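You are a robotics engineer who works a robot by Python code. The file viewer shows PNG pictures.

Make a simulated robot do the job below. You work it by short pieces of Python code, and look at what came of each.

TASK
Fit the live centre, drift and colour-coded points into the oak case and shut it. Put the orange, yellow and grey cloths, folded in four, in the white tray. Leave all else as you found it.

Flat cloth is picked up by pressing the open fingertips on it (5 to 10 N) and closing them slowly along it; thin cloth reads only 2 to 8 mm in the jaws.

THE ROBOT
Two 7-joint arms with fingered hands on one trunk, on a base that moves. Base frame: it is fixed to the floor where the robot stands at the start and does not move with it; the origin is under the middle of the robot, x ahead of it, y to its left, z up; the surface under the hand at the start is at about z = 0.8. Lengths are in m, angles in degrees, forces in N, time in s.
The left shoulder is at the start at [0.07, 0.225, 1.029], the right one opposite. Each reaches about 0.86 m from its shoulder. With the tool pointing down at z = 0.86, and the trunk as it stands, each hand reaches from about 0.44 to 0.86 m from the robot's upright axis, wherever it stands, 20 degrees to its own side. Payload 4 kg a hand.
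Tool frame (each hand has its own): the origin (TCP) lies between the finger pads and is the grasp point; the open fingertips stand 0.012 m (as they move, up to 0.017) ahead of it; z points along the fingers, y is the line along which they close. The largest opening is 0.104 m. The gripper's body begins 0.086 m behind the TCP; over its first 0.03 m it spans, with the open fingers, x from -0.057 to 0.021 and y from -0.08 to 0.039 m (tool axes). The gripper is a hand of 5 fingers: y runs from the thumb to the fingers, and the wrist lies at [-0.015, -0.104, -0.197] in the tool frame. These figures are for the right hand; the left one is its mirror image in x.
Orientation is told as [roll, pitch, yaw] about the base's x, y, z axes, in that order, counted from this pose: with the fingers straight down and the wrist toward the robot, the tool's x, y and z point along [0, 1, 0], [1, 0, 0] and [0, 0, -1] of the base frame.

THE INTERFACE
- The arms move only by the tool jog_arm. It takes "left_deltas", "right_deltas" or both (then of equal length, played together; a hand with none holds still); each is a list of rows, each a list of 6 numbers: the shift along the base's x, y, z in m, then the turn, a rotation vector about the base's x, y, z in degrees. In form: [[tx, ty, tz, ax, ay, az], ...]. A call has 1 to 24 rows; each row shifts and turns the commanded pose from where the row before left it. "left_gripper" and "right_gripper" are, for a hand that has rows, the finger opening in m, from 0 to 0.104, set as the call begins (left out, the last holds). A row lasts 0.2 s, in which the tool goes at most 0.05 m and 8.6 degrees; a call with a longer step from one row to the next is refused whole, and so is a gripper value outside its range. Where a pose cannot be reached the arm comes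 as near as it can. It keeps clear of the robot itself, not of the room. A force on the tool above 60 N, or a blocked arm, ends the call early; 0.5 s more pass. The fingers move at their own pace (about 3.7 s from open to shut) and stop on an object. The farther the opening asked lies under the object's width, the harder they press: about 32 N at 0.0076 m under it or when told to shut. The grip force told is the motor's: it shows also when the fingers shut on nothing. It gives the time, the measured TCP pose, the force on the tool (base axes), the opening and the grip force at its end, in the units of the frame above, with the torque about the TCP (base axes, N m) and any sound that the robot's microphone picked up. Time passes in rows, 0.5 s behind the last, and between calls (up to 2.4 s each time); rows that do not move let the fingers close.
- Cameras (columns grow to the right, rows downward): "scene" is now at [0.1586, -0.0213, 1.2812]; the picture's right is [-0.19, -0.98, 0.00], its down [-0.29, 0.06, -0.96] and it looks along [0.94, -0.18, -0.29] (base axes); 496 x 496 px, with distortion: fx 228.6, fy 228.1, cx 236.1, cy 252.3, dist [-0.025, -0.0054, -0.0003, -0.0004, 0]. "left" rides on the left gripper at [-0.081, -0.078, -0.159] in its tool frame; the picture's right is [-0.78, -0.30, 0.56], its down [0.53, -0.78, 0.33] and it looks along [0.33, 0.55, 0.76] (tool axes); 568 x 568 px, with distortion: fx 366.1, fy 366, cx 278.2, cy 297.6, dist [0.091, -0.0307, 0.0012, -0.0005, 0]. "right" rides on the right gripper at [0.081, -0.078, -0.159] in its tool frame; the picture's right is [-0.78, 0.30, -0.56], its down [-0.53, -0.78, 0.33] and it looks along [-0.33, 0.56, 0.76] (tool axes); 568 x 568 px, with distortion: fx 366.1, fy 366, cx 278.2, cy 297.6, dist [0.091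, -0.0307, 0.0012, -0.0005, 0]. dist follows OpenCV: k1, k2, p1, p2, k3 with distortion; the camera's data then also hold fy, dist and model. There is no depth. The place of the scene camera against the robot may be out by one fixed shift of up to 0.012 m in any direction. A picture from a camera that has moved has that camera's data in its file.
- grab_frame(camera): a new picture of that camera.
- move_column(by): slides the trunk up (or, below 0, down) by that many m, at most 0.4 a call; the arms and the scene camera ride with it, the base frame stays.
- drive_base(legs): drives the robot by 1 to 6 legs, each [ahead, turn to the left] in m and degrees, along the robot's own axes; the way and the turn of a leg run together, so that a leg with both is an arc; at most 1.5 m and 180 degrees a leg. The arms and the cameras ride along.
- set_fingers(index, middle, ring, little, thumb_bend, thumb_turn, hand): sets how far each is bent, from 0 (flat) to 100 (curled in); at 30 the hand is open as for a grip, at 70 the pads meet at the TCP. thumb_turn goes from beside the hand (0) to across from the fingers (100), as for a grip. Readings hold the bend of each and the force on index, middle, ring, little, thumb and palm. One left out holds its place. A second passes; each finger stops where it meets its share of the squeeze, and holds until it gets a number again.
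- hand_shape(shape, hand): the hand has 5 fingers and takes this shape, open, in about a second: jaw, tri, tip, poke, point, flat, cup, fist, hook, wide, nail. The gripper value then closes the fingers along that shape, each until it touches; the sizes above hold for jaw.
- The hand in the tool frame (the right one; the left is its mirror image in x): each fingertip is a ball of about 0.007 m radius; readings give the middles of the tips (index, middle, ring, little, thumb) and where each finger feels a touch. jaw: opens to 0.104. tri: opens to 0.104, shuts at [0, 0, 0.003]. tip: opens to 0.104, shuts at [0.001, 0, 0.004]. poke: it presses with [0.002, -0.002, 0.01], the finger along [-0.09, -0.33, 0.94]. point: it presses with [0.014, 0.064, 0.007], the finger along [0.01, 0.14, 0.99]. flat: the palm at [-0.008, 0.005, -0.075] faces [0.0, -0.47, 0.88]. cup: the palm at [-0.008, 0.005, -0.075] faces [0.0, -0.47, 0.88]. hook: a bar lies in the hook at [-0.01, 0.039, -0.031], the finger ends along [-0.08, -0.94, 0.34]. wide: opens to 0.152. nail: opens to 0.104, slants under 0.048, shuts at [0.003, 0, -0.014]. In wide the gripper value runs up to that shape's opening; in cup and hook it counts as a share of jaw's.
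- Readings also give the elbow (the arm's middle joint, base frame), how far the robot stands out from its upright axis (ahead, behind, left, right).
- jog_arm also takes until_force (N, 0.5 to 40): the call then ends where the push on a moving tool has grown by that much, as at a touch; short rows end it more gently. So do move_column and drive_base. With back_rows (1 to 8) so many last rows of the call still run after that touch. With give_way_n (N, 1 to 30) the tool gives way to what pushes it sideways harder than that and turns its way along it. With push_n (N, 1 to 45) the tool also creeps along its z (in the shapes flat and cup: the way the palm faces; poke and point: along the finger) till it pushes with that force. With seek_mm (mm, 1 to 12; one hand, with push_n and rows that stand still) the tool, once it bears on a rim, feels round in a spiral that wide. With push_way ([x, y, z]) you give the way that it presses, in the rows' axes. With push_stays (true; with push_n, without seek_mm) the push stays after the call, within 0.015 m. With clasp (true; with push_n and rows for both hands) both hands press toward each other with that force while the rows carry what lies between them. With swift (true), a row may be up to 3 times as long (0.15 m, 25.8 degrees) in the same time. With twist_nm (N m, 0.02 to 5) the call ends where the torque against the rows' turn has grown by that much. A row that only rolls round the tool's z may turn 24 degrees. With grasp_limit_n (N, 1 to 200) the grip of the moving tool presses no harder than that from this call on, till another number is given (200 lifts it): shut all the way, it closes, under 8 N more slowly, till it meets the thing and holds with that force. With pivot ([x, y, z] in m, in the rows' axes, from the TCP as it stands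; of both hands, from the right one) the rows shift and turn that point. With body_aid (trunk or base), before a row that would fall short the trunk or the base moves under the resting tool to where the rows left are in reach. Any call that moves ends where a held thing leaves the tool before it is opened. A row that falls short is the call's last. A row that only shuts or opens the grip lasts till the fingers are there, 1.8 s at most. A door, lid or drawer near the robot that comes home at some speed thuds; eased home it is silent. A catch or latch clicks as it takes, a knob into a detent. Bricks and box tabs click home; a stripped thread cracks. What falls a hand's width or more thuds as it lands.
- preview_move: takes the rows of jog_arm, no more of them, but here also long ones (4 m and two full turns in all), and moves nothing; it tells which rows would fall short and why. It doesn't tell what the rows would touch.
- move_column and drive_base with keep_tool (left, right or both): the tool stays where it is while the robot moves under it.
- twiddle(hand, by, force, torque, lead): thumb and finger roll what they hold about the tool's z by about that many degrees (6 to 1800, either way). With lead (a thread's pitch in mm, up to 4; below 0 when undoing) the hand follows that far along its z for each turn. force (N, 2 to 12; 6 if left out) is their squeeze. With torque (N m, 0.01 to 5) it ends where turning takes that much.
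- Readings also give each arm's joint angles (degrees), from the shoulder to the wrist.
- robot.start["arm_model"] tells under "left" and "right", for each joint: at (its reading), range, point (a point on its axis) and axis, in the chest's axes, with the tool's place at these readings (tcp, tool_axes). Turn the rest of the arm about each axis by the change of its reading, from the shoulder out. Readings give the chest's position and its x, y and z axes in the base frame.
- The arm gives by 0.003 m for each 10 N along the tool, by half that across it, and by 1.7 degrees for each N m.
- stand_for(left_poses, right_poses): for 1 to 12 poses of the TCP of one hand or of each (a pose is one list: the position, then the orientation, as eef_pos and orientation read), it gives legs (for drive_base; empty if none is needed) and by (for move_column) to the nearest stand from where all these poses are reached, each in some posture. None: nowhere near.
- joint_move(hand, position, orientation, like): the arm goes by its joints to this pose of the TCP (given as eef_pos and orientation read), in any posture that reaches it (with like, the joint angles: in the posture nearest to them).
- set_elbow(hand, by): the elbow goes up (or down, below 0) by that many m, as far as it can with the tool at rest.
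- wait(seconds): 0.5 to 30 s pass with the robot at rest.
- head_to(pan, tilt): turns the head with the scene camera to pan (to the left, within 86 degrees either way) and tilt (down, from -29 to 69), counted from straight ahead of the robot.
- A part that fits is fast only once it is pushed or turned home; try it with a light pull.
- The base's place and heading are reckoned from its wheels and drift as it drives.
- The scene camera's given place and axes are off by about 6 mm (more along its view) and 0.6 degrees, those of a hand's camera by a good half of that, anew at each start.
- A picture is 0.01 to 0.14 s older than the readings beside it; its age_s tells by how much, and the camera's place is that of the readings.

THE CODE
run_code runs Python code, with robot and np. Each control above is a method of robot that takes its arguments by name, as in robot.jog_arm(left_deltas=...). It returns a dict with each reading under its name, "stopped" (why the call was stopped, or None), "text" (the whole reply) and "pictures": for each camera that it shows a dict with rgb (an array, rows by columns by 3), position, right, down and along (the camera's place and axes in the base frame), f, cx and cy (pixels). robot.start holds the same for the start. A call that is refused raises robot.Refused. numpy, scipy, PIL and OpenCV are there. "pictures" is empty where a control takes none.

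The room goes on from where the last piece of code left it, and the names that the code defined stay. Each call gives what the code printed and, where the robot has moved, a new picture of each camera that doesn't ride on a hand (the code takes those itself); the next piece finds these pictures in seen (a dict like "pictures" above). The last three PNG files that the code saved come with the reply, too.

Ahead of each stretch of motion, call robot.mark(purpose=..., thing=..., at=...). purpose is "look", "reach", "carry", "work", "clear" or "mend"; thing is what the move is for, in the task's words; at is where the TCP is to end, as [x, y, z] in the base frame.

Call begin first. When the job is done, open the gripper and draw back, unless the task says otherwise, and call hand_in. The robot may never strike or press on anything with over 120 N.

Request:
begin()

```text
The code runs in /workdir/runs/start0.
time: 0.0
left_eef_pos: [0.5552, 0.181, 1.3354]
left_orientation: [0.0, 0.2, 0.0]
left_force: [0.0, 0.0, 0.0]
left_ft_torque: [0.0, 0.0, 0.0]
left_opening: 0.1037
left_finger_force: 0.0
left_shape: jaw
left_bend: [30.0, 30.0, 30.0, 30.0, 30.0, 97.0]
left_finger forces: [0.0, 0.1, 0.0, 0.1, 0.1, 0.0]
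left_fingertips: [[-0.0058, 0.058, 0.003], [0.0111, 0.059, 0.0035], [0.0278, 0.0605, 0.0004], [0.0429, 0.0575, -0.0185], [0.0002, -0.0593, 0.0024]]
left_joint angles: [148.9, 8.2, -119.3, 25.6, 122.3, -99.3, 14.4]
left_elbow: [0.248, 0.255, 1.306]
right_eef_pos: [0.4256, -0.2688, 1.3824]
right_orientation: [0.0, 0.0, -0.1]
right_force: [0.0, 0.0, 0.0]
right_ft_torque: [0.0, 0.0, 0.0]
right_opening: 0.1037
right_finger_force: 0.1
right_shape: jaw
right_bend: [30.0, 30.0, 30.0, 30.0, 30.0, 97.0]
right_finger forces: [0.0, 0.0, 0.0, 0.1, 0.0, 0.1]
right_fingertips: [[0.0063, 0.0581, 0.0026], [-0.0107, 0.0589, 0.004], [-0.0279, 0.0583, -0.0006], [-0.0434, 0.0572, -0.0189], [-0.0009, -0.0592, 0.0026]]
right_joint angles: [164.3, 25.2, -114.6, 44.2, -61.5, 109.0, -163.4]
right_elbow: [0.161, -0.349, 1.322]
trunk travel left (down, up): [-0.524, 0.416]
robot x, y, heading: [-0.0025, -0.0033, -0.1]
stands out: [0.63, 0.27, 0.33, 0.42]
chest position: [0.0002, 0.0, 1.0288]
chest axes: [[1.0, 0.0, -0.0002], [0.0, 1.0, 0.0], [0.0002, 0.0, 1.0]]
head pan, tilt: [-11.1, 17.0]
at 0 s; pictures: scene
```

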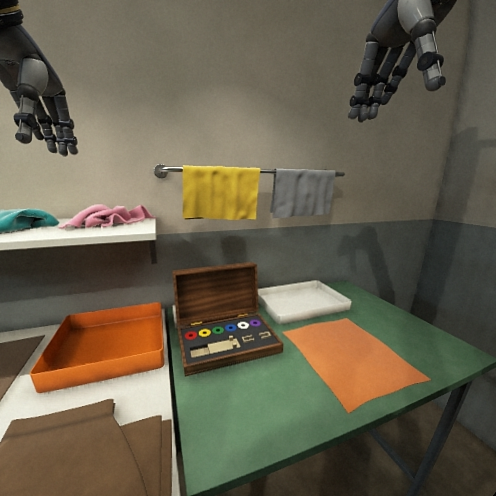

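```python
import numpy as np, cv2, json
from PIL import Image
s=robot.start
for k,v in s.items():
    if k not in('pictures',): print(k, v if k!='text' else '')
for k,p in s['pictures'].items():
    print(k,{a:b for a,b in p.items() if a!='rgb'})
im=s['pictures']['scene']['rgb']
Image.fromarray(im).resize((1488,1488),Image.LANCZOS).save('a.png')
print([m for m in dir(robot) if not m.startswith('_')])
```

```text
stopped None
text 
time 0.0
left_eef_pos [0.5552, 0.181, 1.3354]
left_orientation [0.0, 0.2, 0.0]
left_force [0.0, 0.0, 0.0]
left_ft_torque [0.0, 0.0, 0.0]
left_opening 0.1037
left_finger_force 0.0
left_shape jaw
left_bend [30.0, 30.0, 30.0, 30.0, 30.0, 97.0]
left_finger forces [0.0, 0.1, 0.0, 0.1, 0.1, 0.0]
left_fingertips [[-0.0058, 0.058, 0.003], [0.0111, 0.059, 0.0035], [0.0278, 0.0605, 0.0004], [0.0429, 0.0575, -0.0185], [0.0002, -0.0593, 0.0024]]
left_joint angles [148.9, 8.2, -119.3, 25.6, 122.3, -99.3, 14.4]
left_elbow [0.248, 0.255, 1.306]
right_eef_pos [0.4256, -0.2688, 1.3824]
right_orientation [0.0, 0.0, -0.1]
right_force [0.0, 0.0, 0.0]
right_ft_torque [0.0, 0.0, 0.0]
right_opening 0.1037
right_finger_force 0.1
right_shape jaw
right_bend [30.0, 30.0, 30.0, 30.0, 30.0, 97.0]
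right_finger forces [0.0, 0.0, 0.0, 0.1, 0.0, 0.1]
right_fingertips [[0.0063, 0.0581, 0.0026], [-0.0107, 0.0589, 0.004], [-0.0279, 0.0583, -0.0006], [-0.0434, 0.0572, -0.0189], [-0.0009, -0.0592, 0.0026]]
right_joint angles [164.3, 25.2, -114.6, 44.2, -61.5, 109.0, -163.4]
right_elbow [0.161, -0.349, 1.322]
trunk travel left (down, up) [-0.524, 0.416]
robot x, y, heading [-0.0025, -0.0033, -0.1]
stands out [0.63, 0.27, 0.33, 0.42]
chest position [0.0002, 0.0, 1.0288]
chest axes [[1.0, 0.0, -0.0002], [0.0, 1.0, 0.0], [0.0002, 0.0, 1.0]]
head pan, tilt [-11.1, 17.0]
arm_model {'left': {'at': [148.95, 8.22, -119.29, 25.62, 122.29, -99.3, 14.36], 'range': [[-66.0, 170.0], [-23.0, 147.0], [-147.0, 147.0], [2.0, 144.0], [-164.0, 164.0], [-115.0, 115.0], [-172.0, 172.0]], 'point': [[0.0698, 0.155, 0.0001], [0.0698, 0.225, 0.0001], [0.1204, 0.2392, 0.084], [0.2479, 0.255, 0.277], [0.31, 0.2475, 0.3566], [0.4511, 0.196, 0.5045], [0.484, 0.1961, 0.4604]], 'axis': [[0.0, -1.0, 0.0], [-0.8568, 0.0, 0.5157], [-0.5104, -0.143, -0.848], [0.7112, 0.4842, -0.5097], [-0.6692, 0.2443, -0.7018], [-0.1979, -0.9689, -0.1485], [-0.5986, -0.0005, 0.801]], 'slides': [False, False, False, False, False, False, False], 'tcp': [0.5548, 0.1811, 0.3068], 'tool_axes': [[-0.0008, 1.0, 0.0], [1.0, 0.0008, -0.004], [-0.004, 0.0, -1.0]]}, 'right': {'at': [164.28, 25.2, -114.57, 44.18, -61.55, 109.01, -163.44], 'range': [[-66.0, 170.0], [-23.0, 147.0], [-147.0, 147.0], [2.0, 144.0], [-164.0, 164.0], [-115.0, 115.0], [-172.0, 172.0]], 'point': [[0.0698, -0.155, 0.0001], [0.0698, -0.225, 0.0001], [0.0941, -0.2671, 0.0863], [0.1608, -0.349, 0.2927], [0.2093, -0.3401, 0.3811], [0.3205, -0.2836, 0.551], [0.3537, -0.2837, 0.5071]], 'axis': [[0.0, -1.0, 0.0], [0.9626, 0.0, -0.2708], [0.245, -0.4258, 0.871], [-0.8276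, 0.3762, 0.4167], [0.5277, 0.2681, 0.806], [-0.2259, 0.959, -0.1711], [0.6023, -0.0006, -0.7983]], 'slides': [False, False, False, False, False, False, False], 'tcp': [0.4251, -0.2687, 0.3538], 'tool_axes': [[0.0017, 1.0, 0.0005], [1.0, -0.0017, 0.0006], [0.0006, 0.0005, -1.0]]}}
scene {'position': array([ 0.1586, -0.0213,  1.2812]), 'right': array([-0.1929, -0.9812,  0.    ]), 'down': array([-0.2871,  0.0565, -0.9562]), 'along': array([ 0.9383, -0.1844, -0.2926]), 'f': 228.6, 'cx': 236.1, 'cy': 252.3, 'fy': 228.1, 'dist': array([-0.025 , -0.0054, -0.0003, -0.0004,  0.    ]), 'model': 'radial', 'age_s': 0.02}
right {'position': array([ 0.3467, -0.1877,  1.541 ]), 'right': array([ 0.2962, -0.7768,  0.5558]), 'down': array([-0.7779, -0.5338, -0.3316]), 'along': array([ 0.5543, -0.3341, -0.7624]), 'f': 366.1, 'cx': 278.2, 'cy': 297.6, 'fy': 366.0, 'dist': array([ 0.091 , -0.0307,  0.0012, -0.0005,  0.    ]), 'model': 'radial', 'age_s': 0.035}
left {'position': array([0.4768, 0.1001, 1.4939]), 'right': array([-0.2979, -0.7764, -0.5554]), 'down': array([-0.7797,  0.5336, -0.3276]), 'along': array([ 0.5508,  0.3354, -0.7643]), 'f': 366.1, 'cx': 278.2, 'cy': 297.6, 'fy': 366.0, 'dist': array([ 0.091 , -0.0307,  0.0012, -0.0005,  0.    ]), 'model': 'radial', 'age_s': 0.045}
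['Refused', 'start']
at 0 s; pictures: a.png
```

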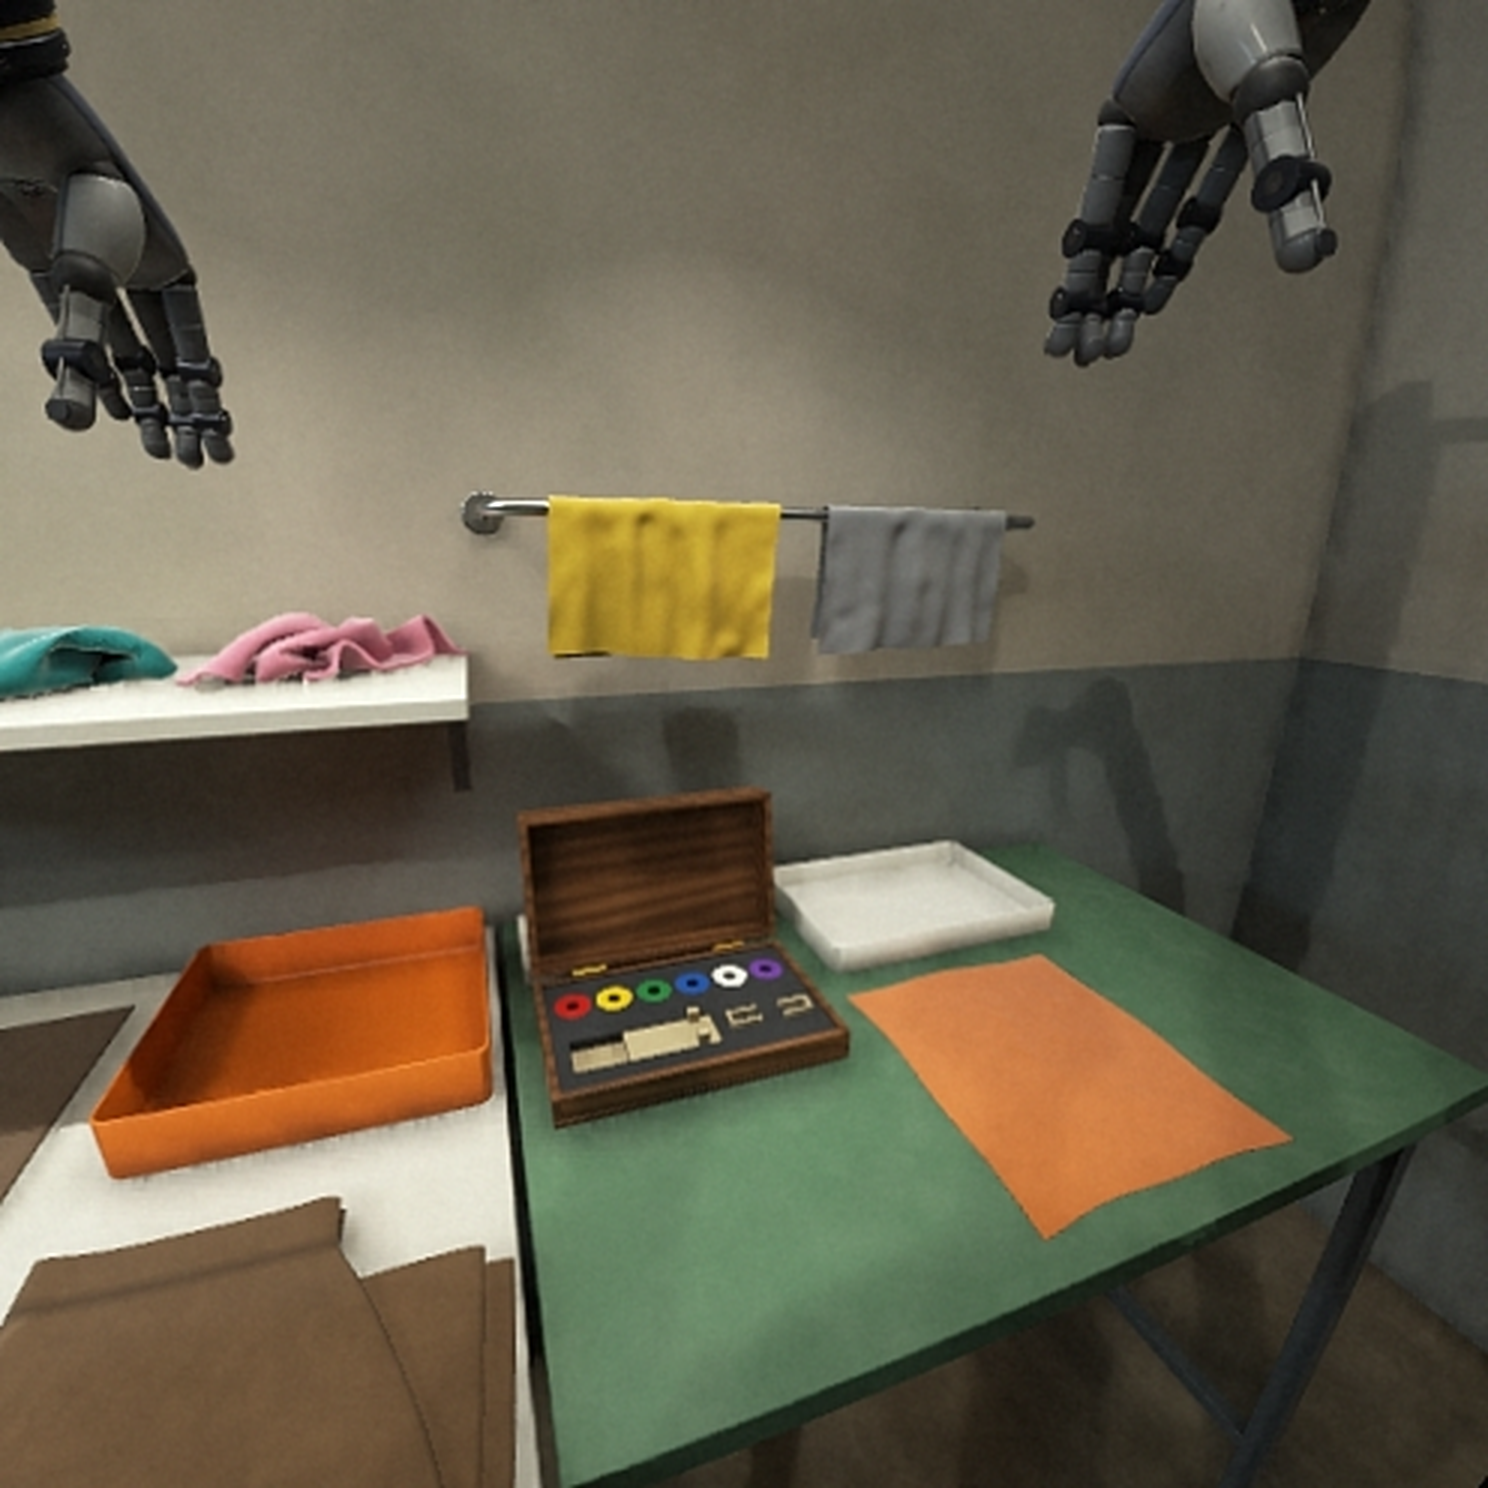

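```python
for k in ('left','right'):
    Image.fromarray(s['pictures'][k]['rgb']).resize((1136,1136),Image.LANCZOS).save(k+'.png')
```

```text
at 0 s; pictures: left.png, right.png
```

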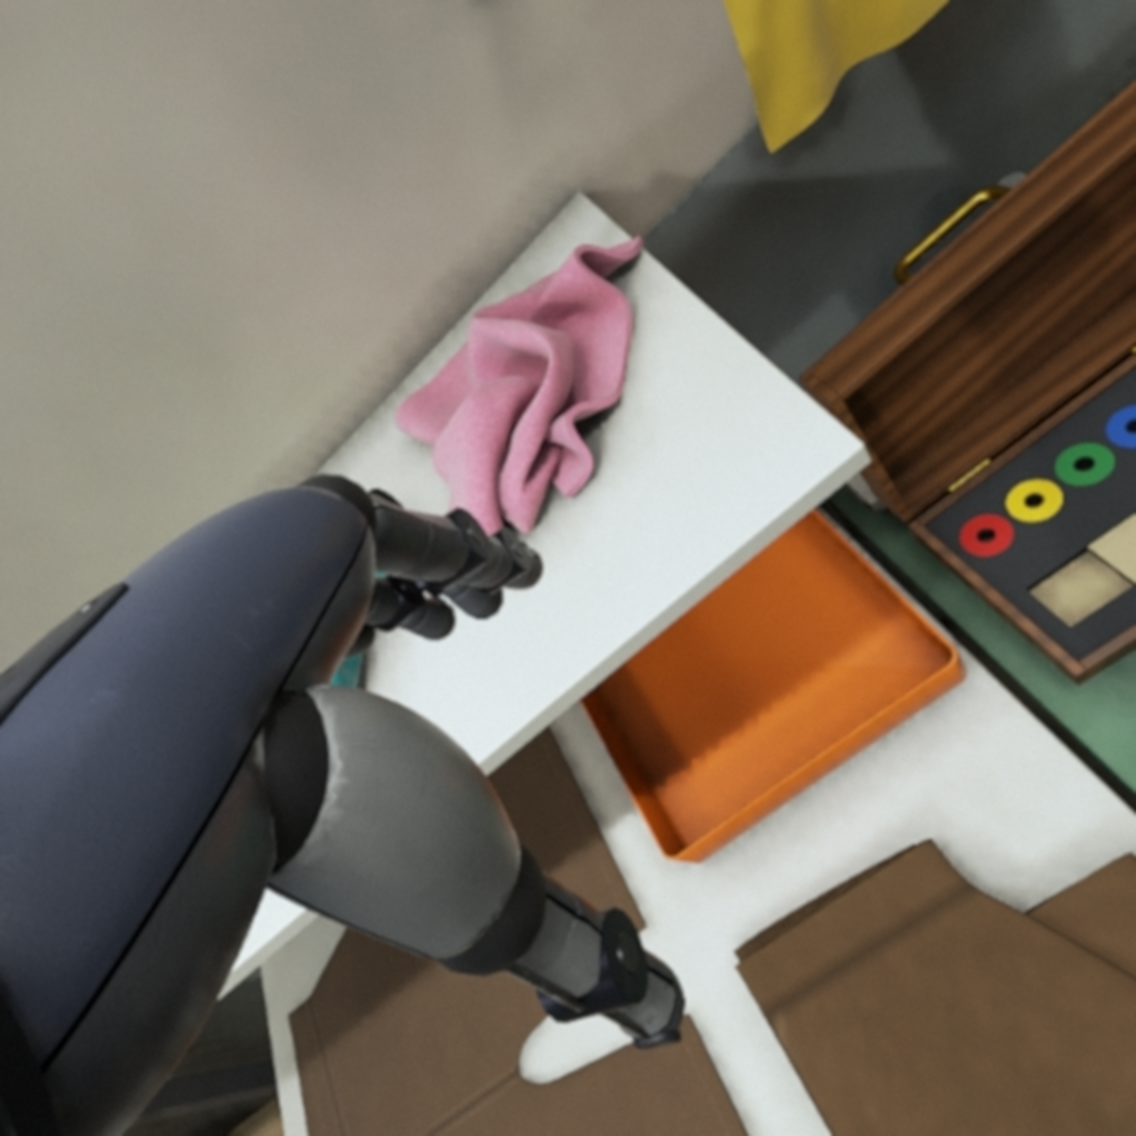

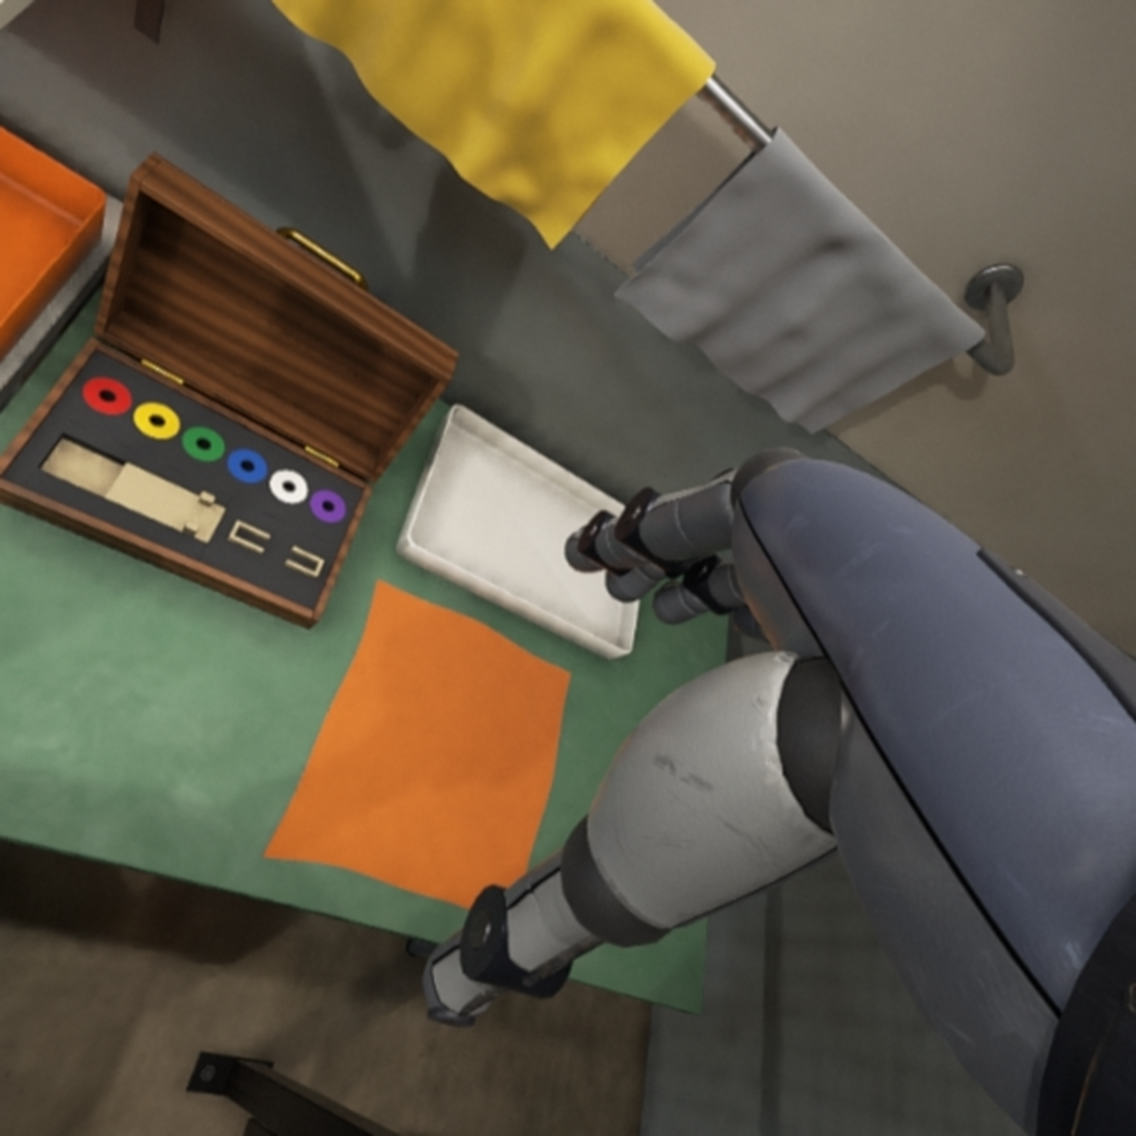

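```python
def cam_K(p):
    return np.array([[p['f'],0,p['cx']],[0,p['fy'],p['cy']],[0,0,1.]])
def cam_R(p):
    R=np.array([p['right'],p['down'],p['along']],float)
    u,_,vt=np.linalg.svd(R); return u@vt
def ray(p,u,v):
    xy=cv2.undistortPointsIter(np.array([[[u,v]]],float),cam_K(p),np.array(p['dist']),None,None,(cv2.TERM_CRITERIA_COUNT|cv2.TERM_CRITERIA_EPS,50,1e-9))[0,0]
    d=cam_R(p).T@np.array([xy[0],xy[1],1.]); return np.array(p['position'],float),d/np.linalg.norm(d)
def onz(p,u,v,z):
    o,d=ray(p,u,v); return o+d*(z-o[2])/d[2]
def proj(p,X):
    X=np.atleast_2d(np.array(X,float)); c=(X-np.array(p['position']))@cam_R(p).T
    uv,_=cv2.projectPoints(c,np.zeros(3),np.zeros(3),cam_K(p),np.array(p['dist'])); return uv[:,0,:].squeeze()
def tri(obs):
    A=np.zeros((3,3));b=np.zeros(3);rs=[]
    for p,u,v in obs:
        o,d=ray(p,u,v);M=np.eye(3)-np.outer(d,d);A+=M;b+=M@o;rs.append((o,M))
    X=np.linalg.solve(A,b); return X,[round(float(np.linalg.norm(M@(X-o))),4) for o,M in rs]
def show(p,name,box=None,sc=None,grid=False):
    im=p['rgb'] if isinstance(p,dict) else p
    if box is None: box=(0,0,im.shape[1],im.shape[0])
    x0,y0,x1,y1=box
    if sc is None: sc=max(1,int(1150/max(x1-x0,y1-y0)))
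    o=cv2.resize(np.ascontiguousarray(im[y0:y1,x0:x1]),None,fx=sc,fy=sc,interpolation=cv2.INTER_CUBIC)
    if grid:
        st=grid if grid is not True else 20
        for x in range((x0//st+1)*st,x1,st):
            X=int((x-x0+.5)*sc);cv2.line(o,(X,0),(X,8),(0,255,255),1);cv2.putText(o,str(x),(X-12,22),0,.45,(0,255,255),1)
        for y in range((y0//st+1)*st,y1,st):
            Y=int((y-y0+.5)*sc);cv2.line(o,(0,Y),(8,Y),(0,255,255),1);cv2.putText(o,str(y),(10,Y+4),0,.45,(0,255,255),1)
    Image.fromarray(o).save(name)
def grab(c):
    return robot.grab_frame(camera=c)['pictures'][c]
np.set_printoptions(precision=4,suppress=True)
S0=s['pictures']['scene'];L0=s['pictures']['left'];R0=s['pictures']['right']
# tri a few
print('red',tri([(S0,572/3,1006/3),(L0,986/2,535/2),(R0,107/2,396/2)]))
print('purple',tri([(S0,765/3,969/3),(R0,327/2,506/2)]))
print('cloth',tri([(S0,1048/3,1239/3),(R0,266/2,856/2)]),tri([(S0,849/3,997/3),(R0,379/2,581/2)]),tri([(S0,1042/3,955/3),(R0,571/2,674/2)]))
print('rail',tri([(S0,780/3,506/3),(R0,715/2,68/2)]),tri([(S0,828/3,507/3),(R0,778/2,130/2)]))
robot.mark(purpose='look',thing='live centre, drift and points',at=[0.5552,0.181,1.3354])
r=robot.head_to(pan=40,tilt=30)
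S1=grab('scene');show(S1,'a.png',sc=3)
```

```text
red (array([0.7536, 0.0021, 0.8401]), [0.0026, 0.0045, 0.0026])
purple (array([ 0.7852, -0.2092,  0.8368]), [0.0012, 0.0012])
cloth (array([ 0.4619, -0.3326,  0.8076]), [0.0027, 0.0027]) (array([ 0.7589, -0.2992,  0.8062]), [0.0016, 0.0016]) (array([ 0.7968, -0.5698,  0.7996]), [0.0018, 0.0018])
rail (array([ 0.9384, -0.254 ,  1.3272]), [0.0022, 0.0022]) (array([ 0.9494, -0.3149,  1.3272]), [0.0018, 0.0018])
at 2 s; pictures: scene, a.png
```

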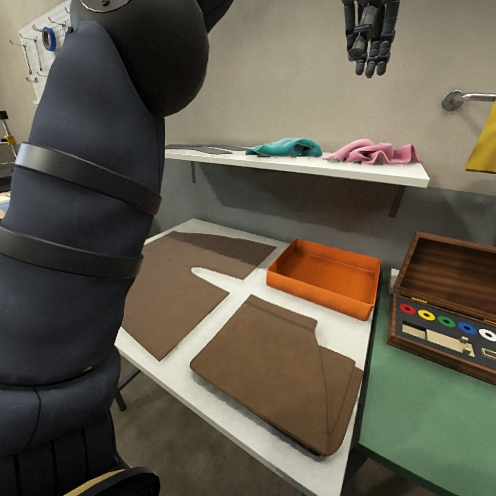

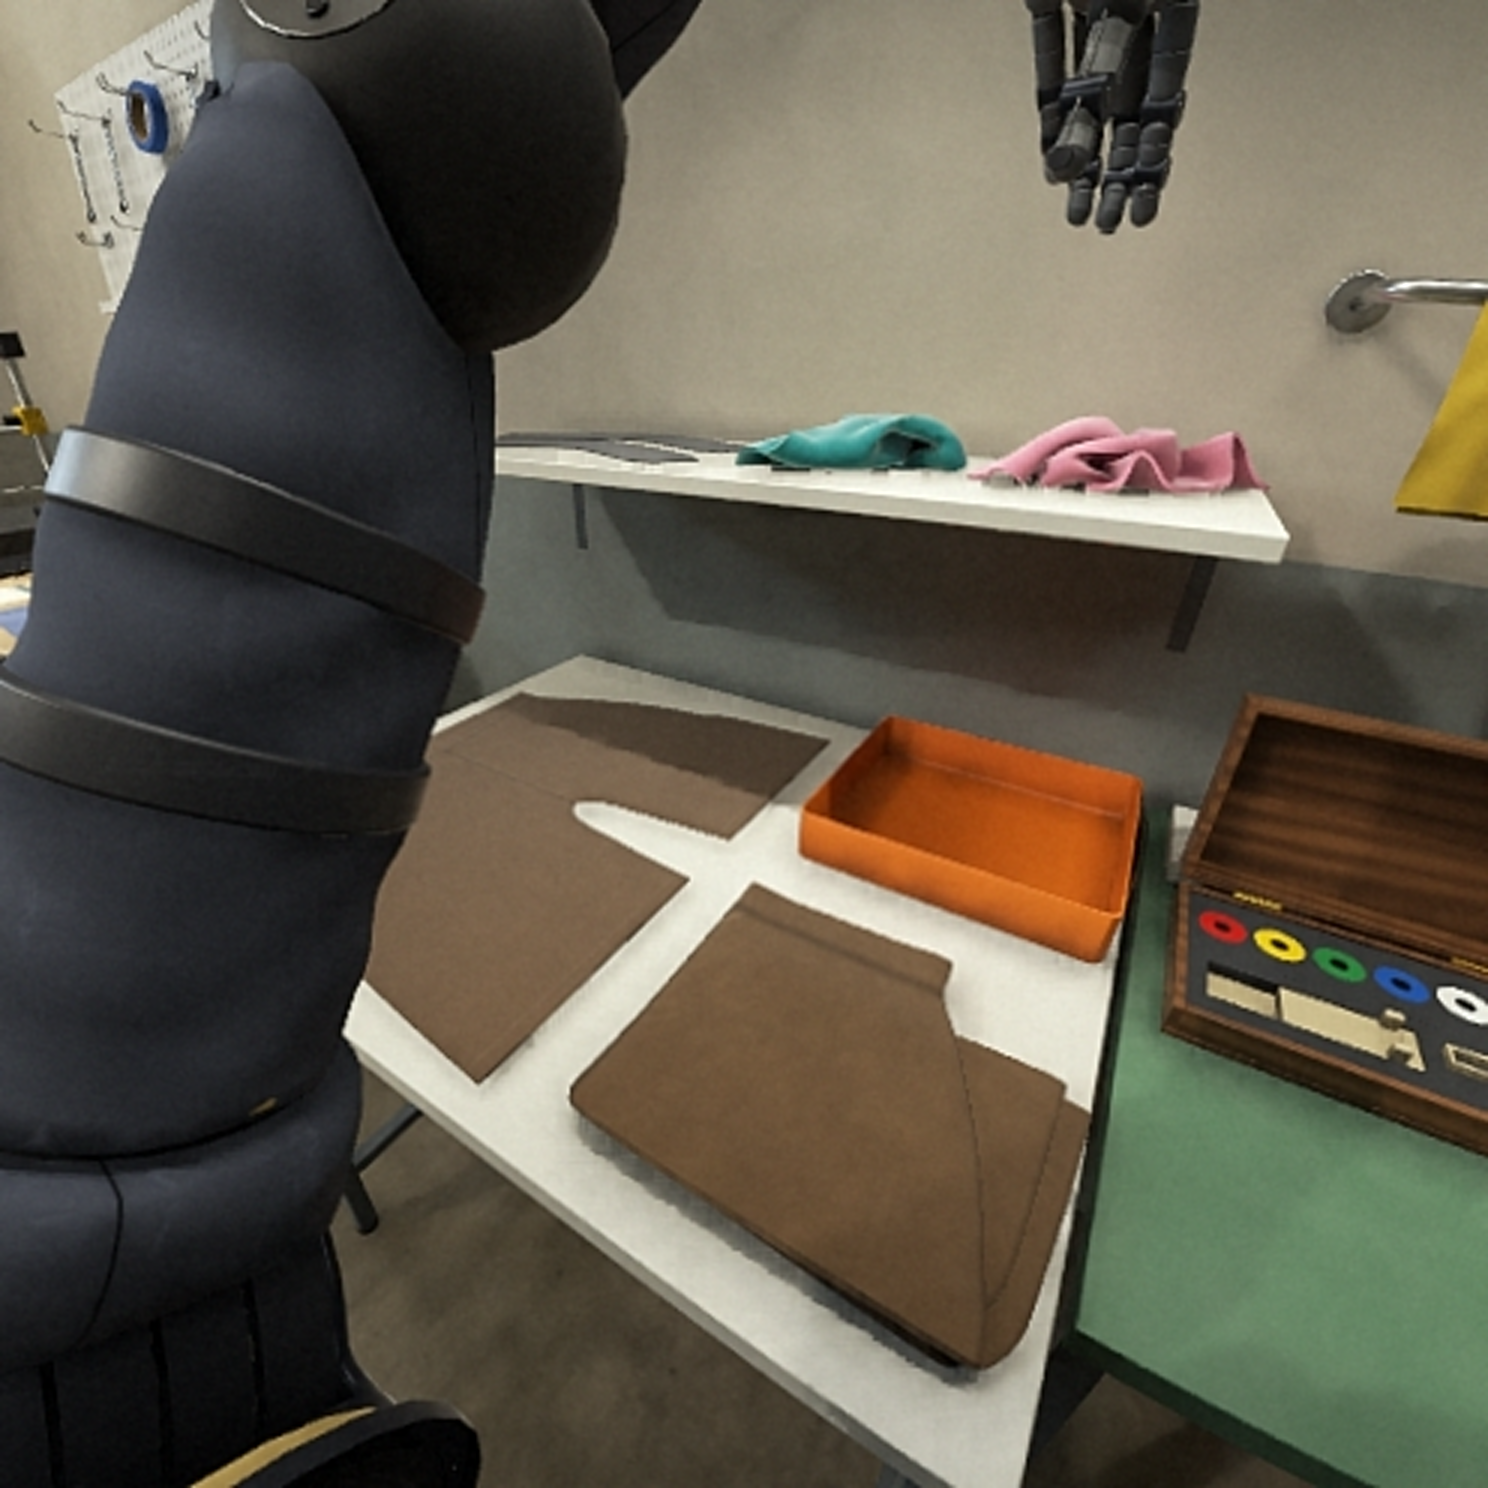

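```python
r=robot.head_to(pan=86,tilt=20)
S2=grab('scene');show(S2,'a.png',sc=3)
show(L0,'b.png',(380,40,568,300),grid=True)
```

```text
at 3 s; pictures: scene, a.png, b.png
```

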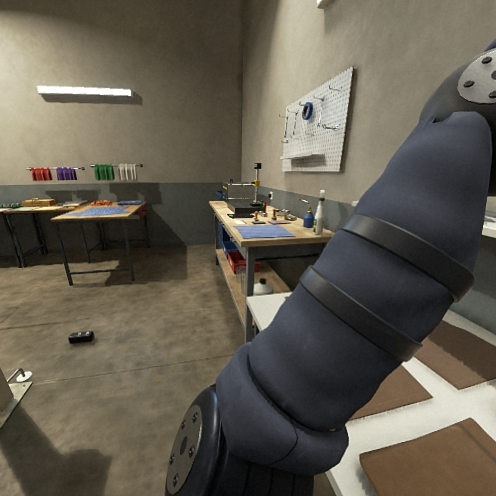

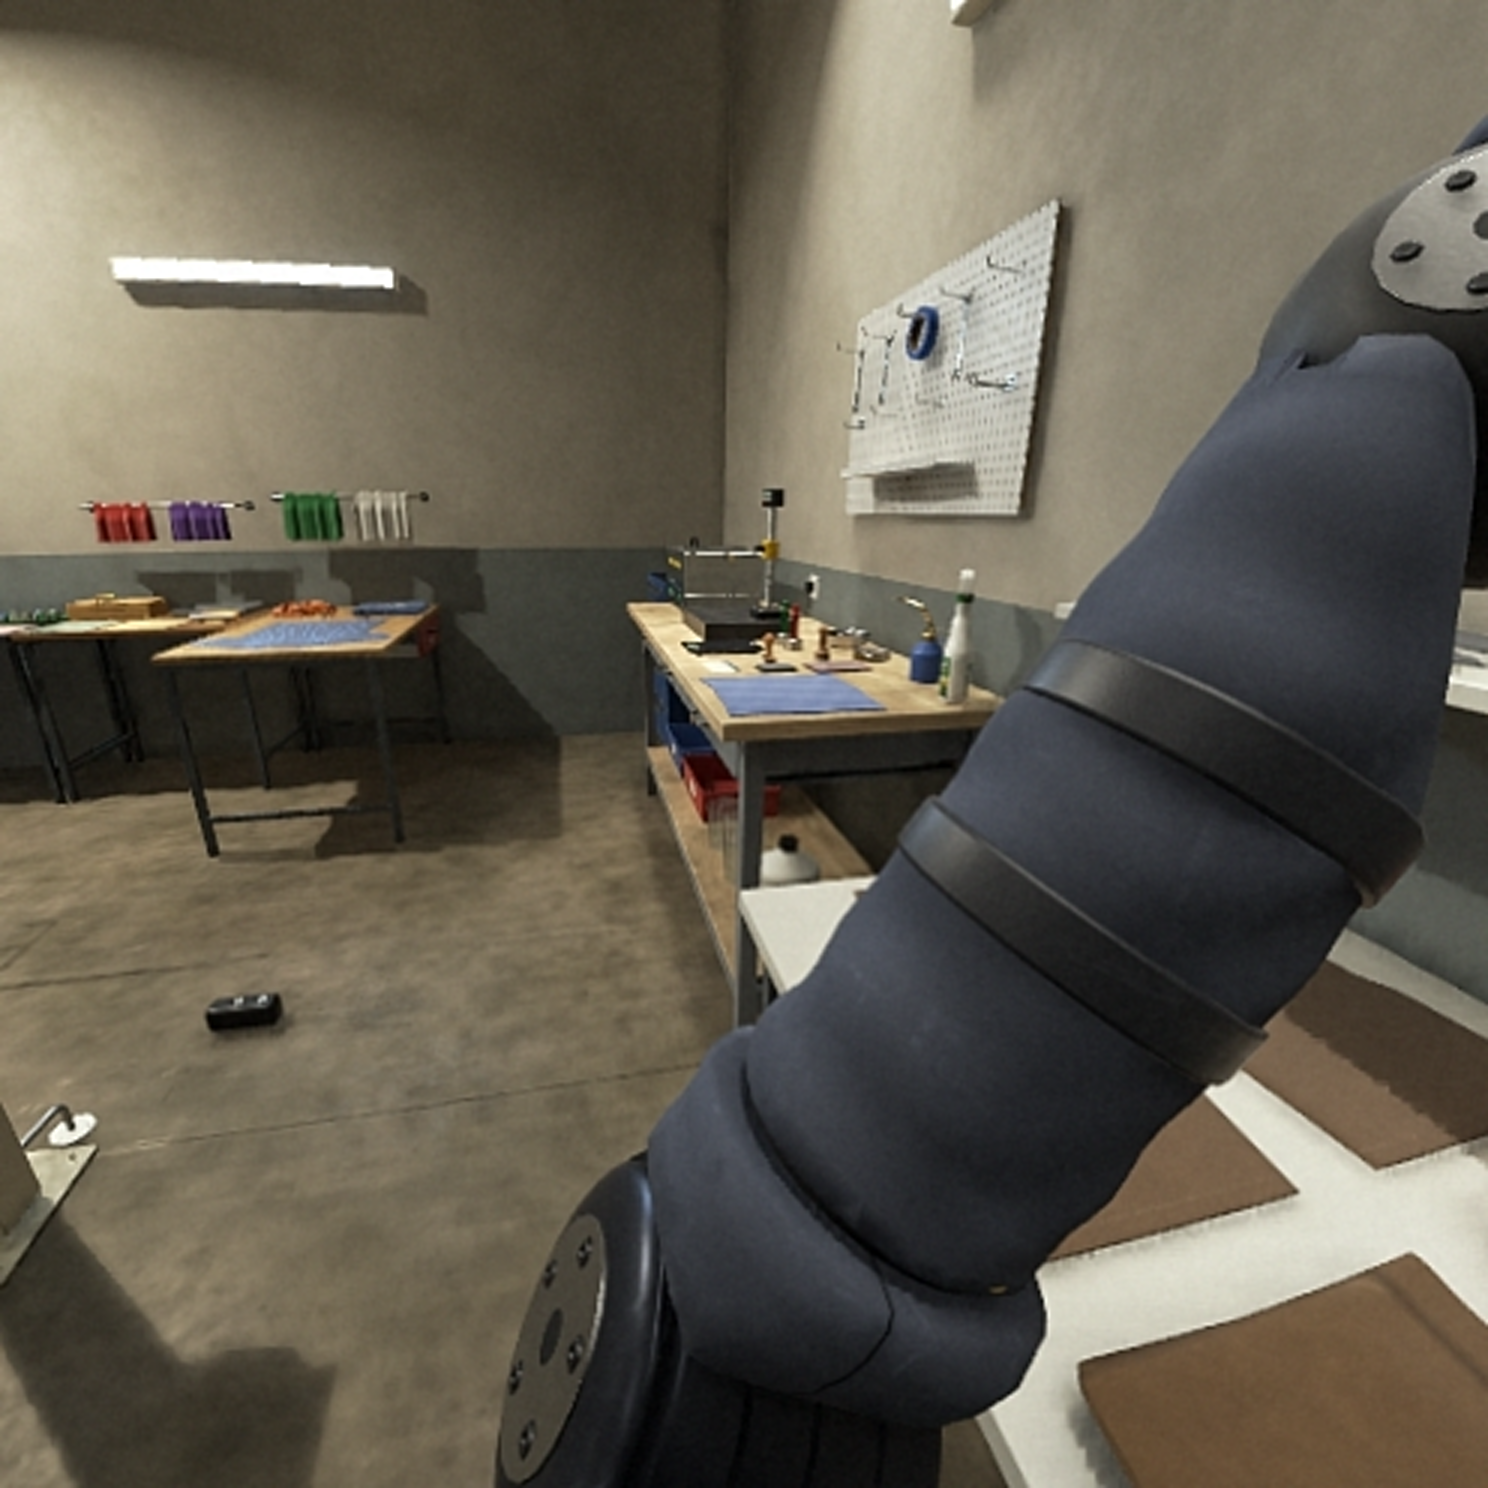

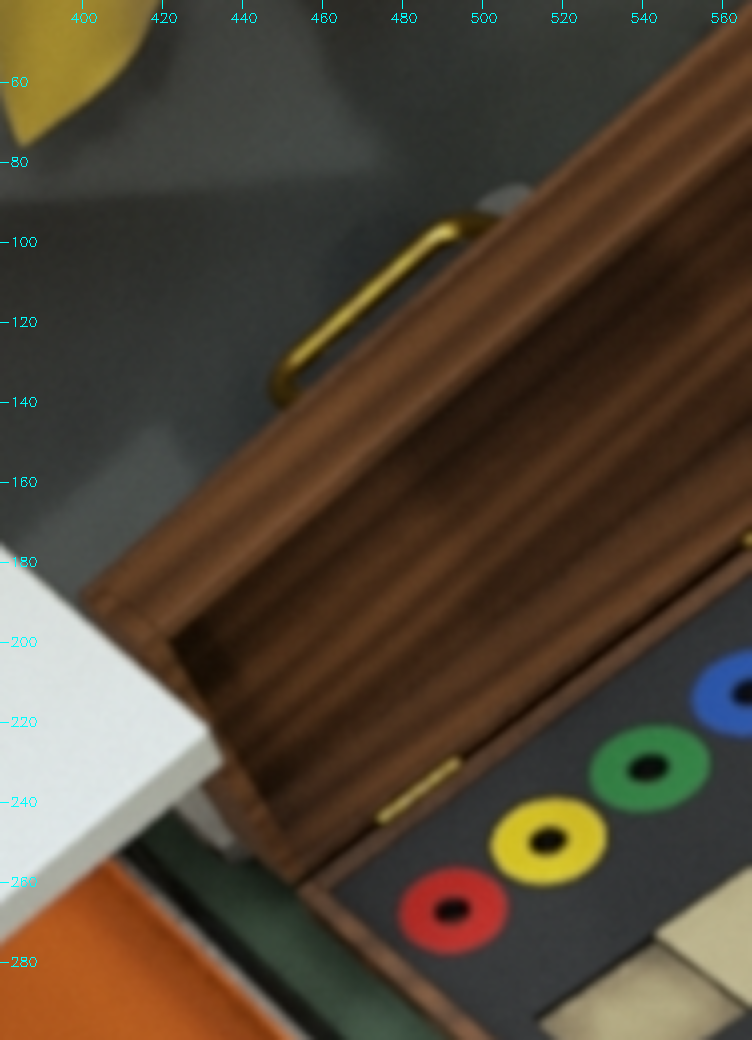

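```python
ims=[grab('scene')['rgb'].astype(float) for i in range(6)]
S2['rgb']=np.mean(ims,0).astype(np.uint8)
show(S2,'b.png',(0,150,160,240),sc=8)
show(S2,'c.png',(200,150,350,260),sc=8)
r=robot.head_to(pan=-86,tilt=20)
S3=grab('scene');show(S3,'a.png',sc=2)
```

```text
at 6 s; pictures: scene, b.png, c.png, a.png
```

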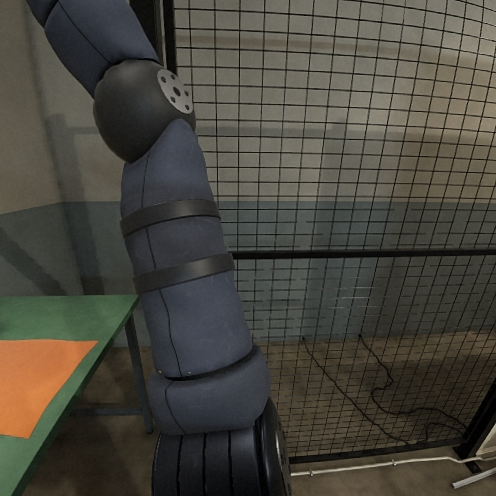

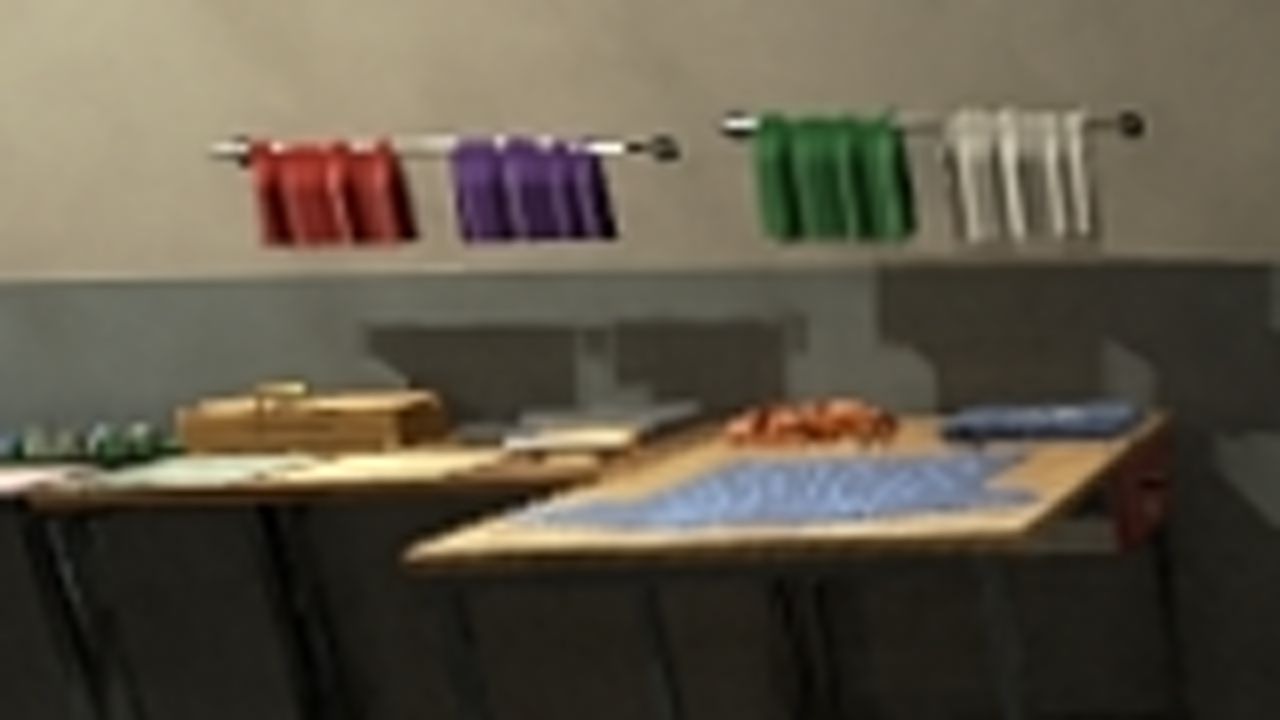

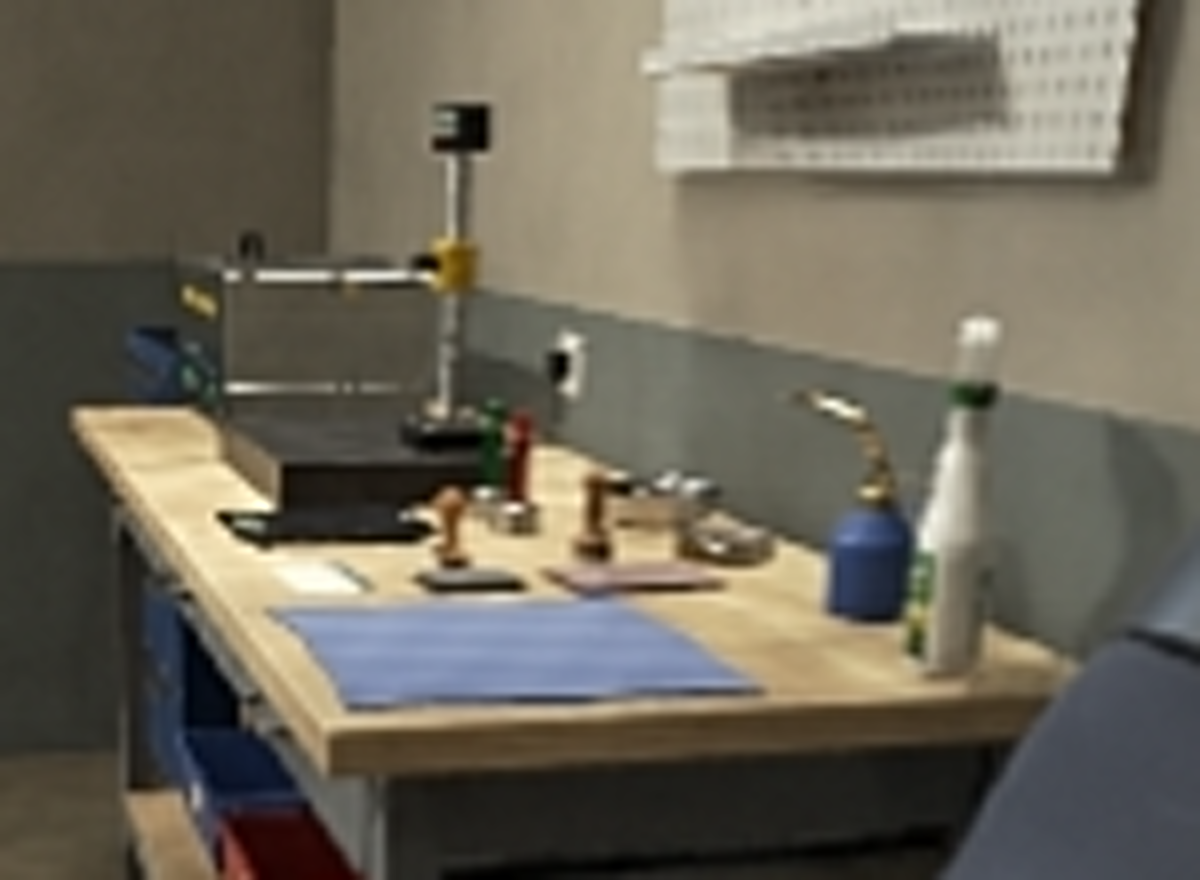

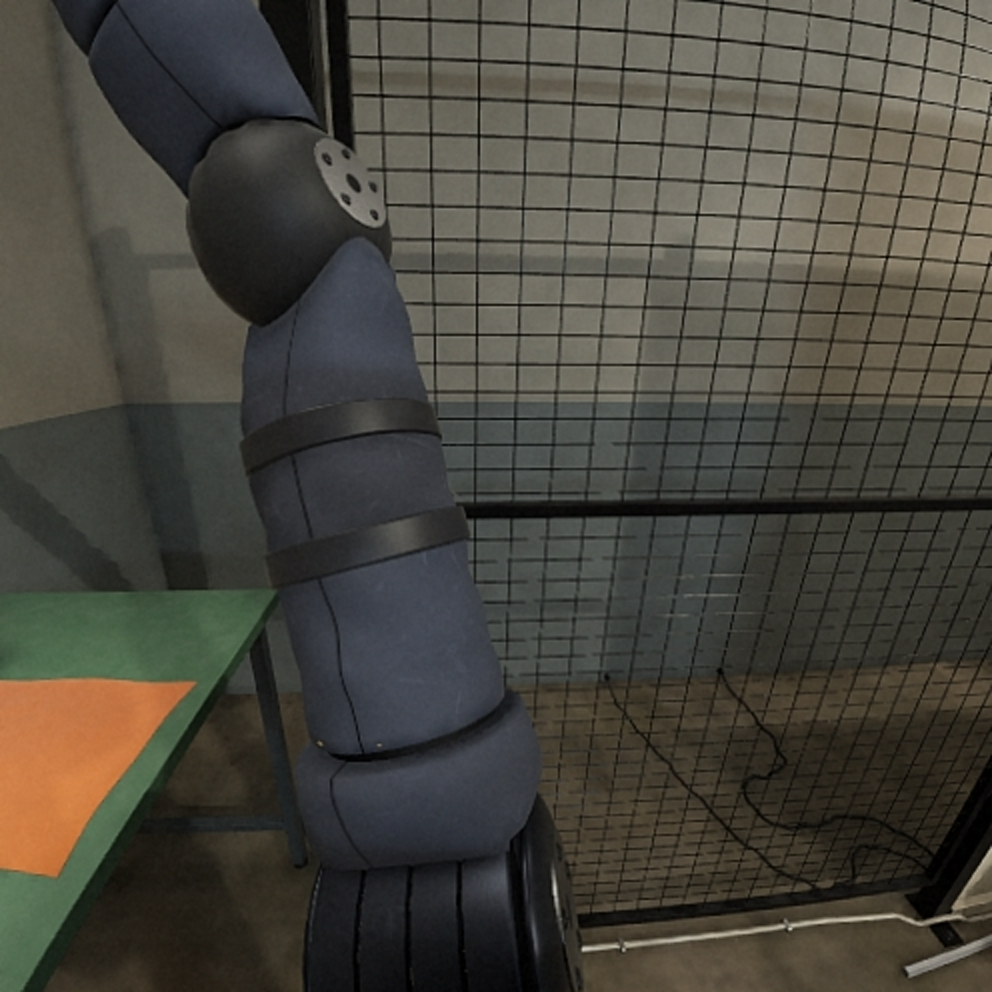

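```python
print('fence',onz(S3,400,450,0),onz(S3,300,462,0),onz(S3,470,460,0))
r=robot.head_to(pan=-10,tilt=28)
def grabn(c,n=5):
    p=grab(c); a=[p['rgb'].astype(float)]+[grab(c)['rgb'].astype(float) for i in range(n-1)]
    p=dict(p); p['rgb']=np.mean(a,0).astype(np.uint8); return p
S4=grabn('scene');show(S4,'a.png',(140,180,380,360),grid=True,sc=6)
print('table corners',onz(S0,1040/3,845/3,.8),onz(S0,1487/3,1080/3,.8),onz(S0,570/3,1487/3,.8),onz(S3,277/2,590/2,.8))
print('lid TL',tri([(S0,519/3,814/3),(R0,133/2,172/2)]),'lid TR',tri([(S0,769/3,792/3),(R0,440/2,378/2)]))
print('lid top back L',tri([(L0,401,188),(R0,152/2,153/2)]))
print('shelf corner',tri([(S0,466/3,697/3),(L0,866/2,443/2)]),tri([(S0,466/3,655/3),(L0,581/2,192/2)]))
print('white thing',tri([(S1,1176/3,878/3),(L0,437,254)]),onz(S1,1176/3,878/3,.8),onz(S1,1174/3,806/3,.83),onz(L0,508,87,.83),onz(L0,508,87,.9))
print('yellow',tri([(S0,768/3,657/3),(R0,553/2,249/2)]),tri([(S0,552/3,655/3),(L0,772/2,152/2)]))
print('white tray',tri([(S0,834/3,949/3),(R0,399/2,543/2)]),tri([(S0,1054/3,903/3),(R0,630/2,652/2)]),tri([(S0,775/3,868/3),(R0,452/2,405/2)]))
```

```text
fence [-0.6946 -0.8377  0.    ] [-0.1944 -0.7676  0.    ] [-1.0141 -0.7884  0.    ]
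table corners [ 1.0906 -0.7779  0.8   ] [ 0.5075 -0.8562  0.8   ] [0.3922 0.0086 0.8   ] [ 0.5088 -0.8837  0.8   ]
lid TL (array([0.8264, 0.0416, 1.0239]), [0.0004, 0.0004]) lid TR (array([ 0.8573, -0.2269,  1.0184]), [0.0013, 0.0013])
lid top back L (array([0.8751, 0.054 , 1.0002]), [0.0019, 0.0019])
shelf corner (array([0.6799, 0.0628, 1.1747]), [0.0042, 0.0042]) (array([1.0111, 0.1085, 1.1585]), [0.0041, 0.0041])
white thing (array([0.8462, 0.0523, 0.8038]), [0.0056, 0.0056]) [0.8529 0.0465 0.8   ] [0.9451 0.0728 0.83  ] [ 1.0569 -0.2077  0.83  ] [ 0.9957 -0.1753  0.9   ]
yellow (array([ 0.9152, -0.2393,  1.1613]), [0.0005, 0.0005]) (array([0.8862, 0.0062, 1.1726]), [0.0058, 0.0058])
white tray (array([ 0.7881, -0.2907,  0.8498]), [0.002, 0.002]) (array([ 0.8526, -0.6228,  0.8356]), [0.0022, 0.0022]) (array([ 0.9842, -0.2709,  0.8608]), [0.0066, 0.0066])
at 8 s; pictures: scene, a.png
```

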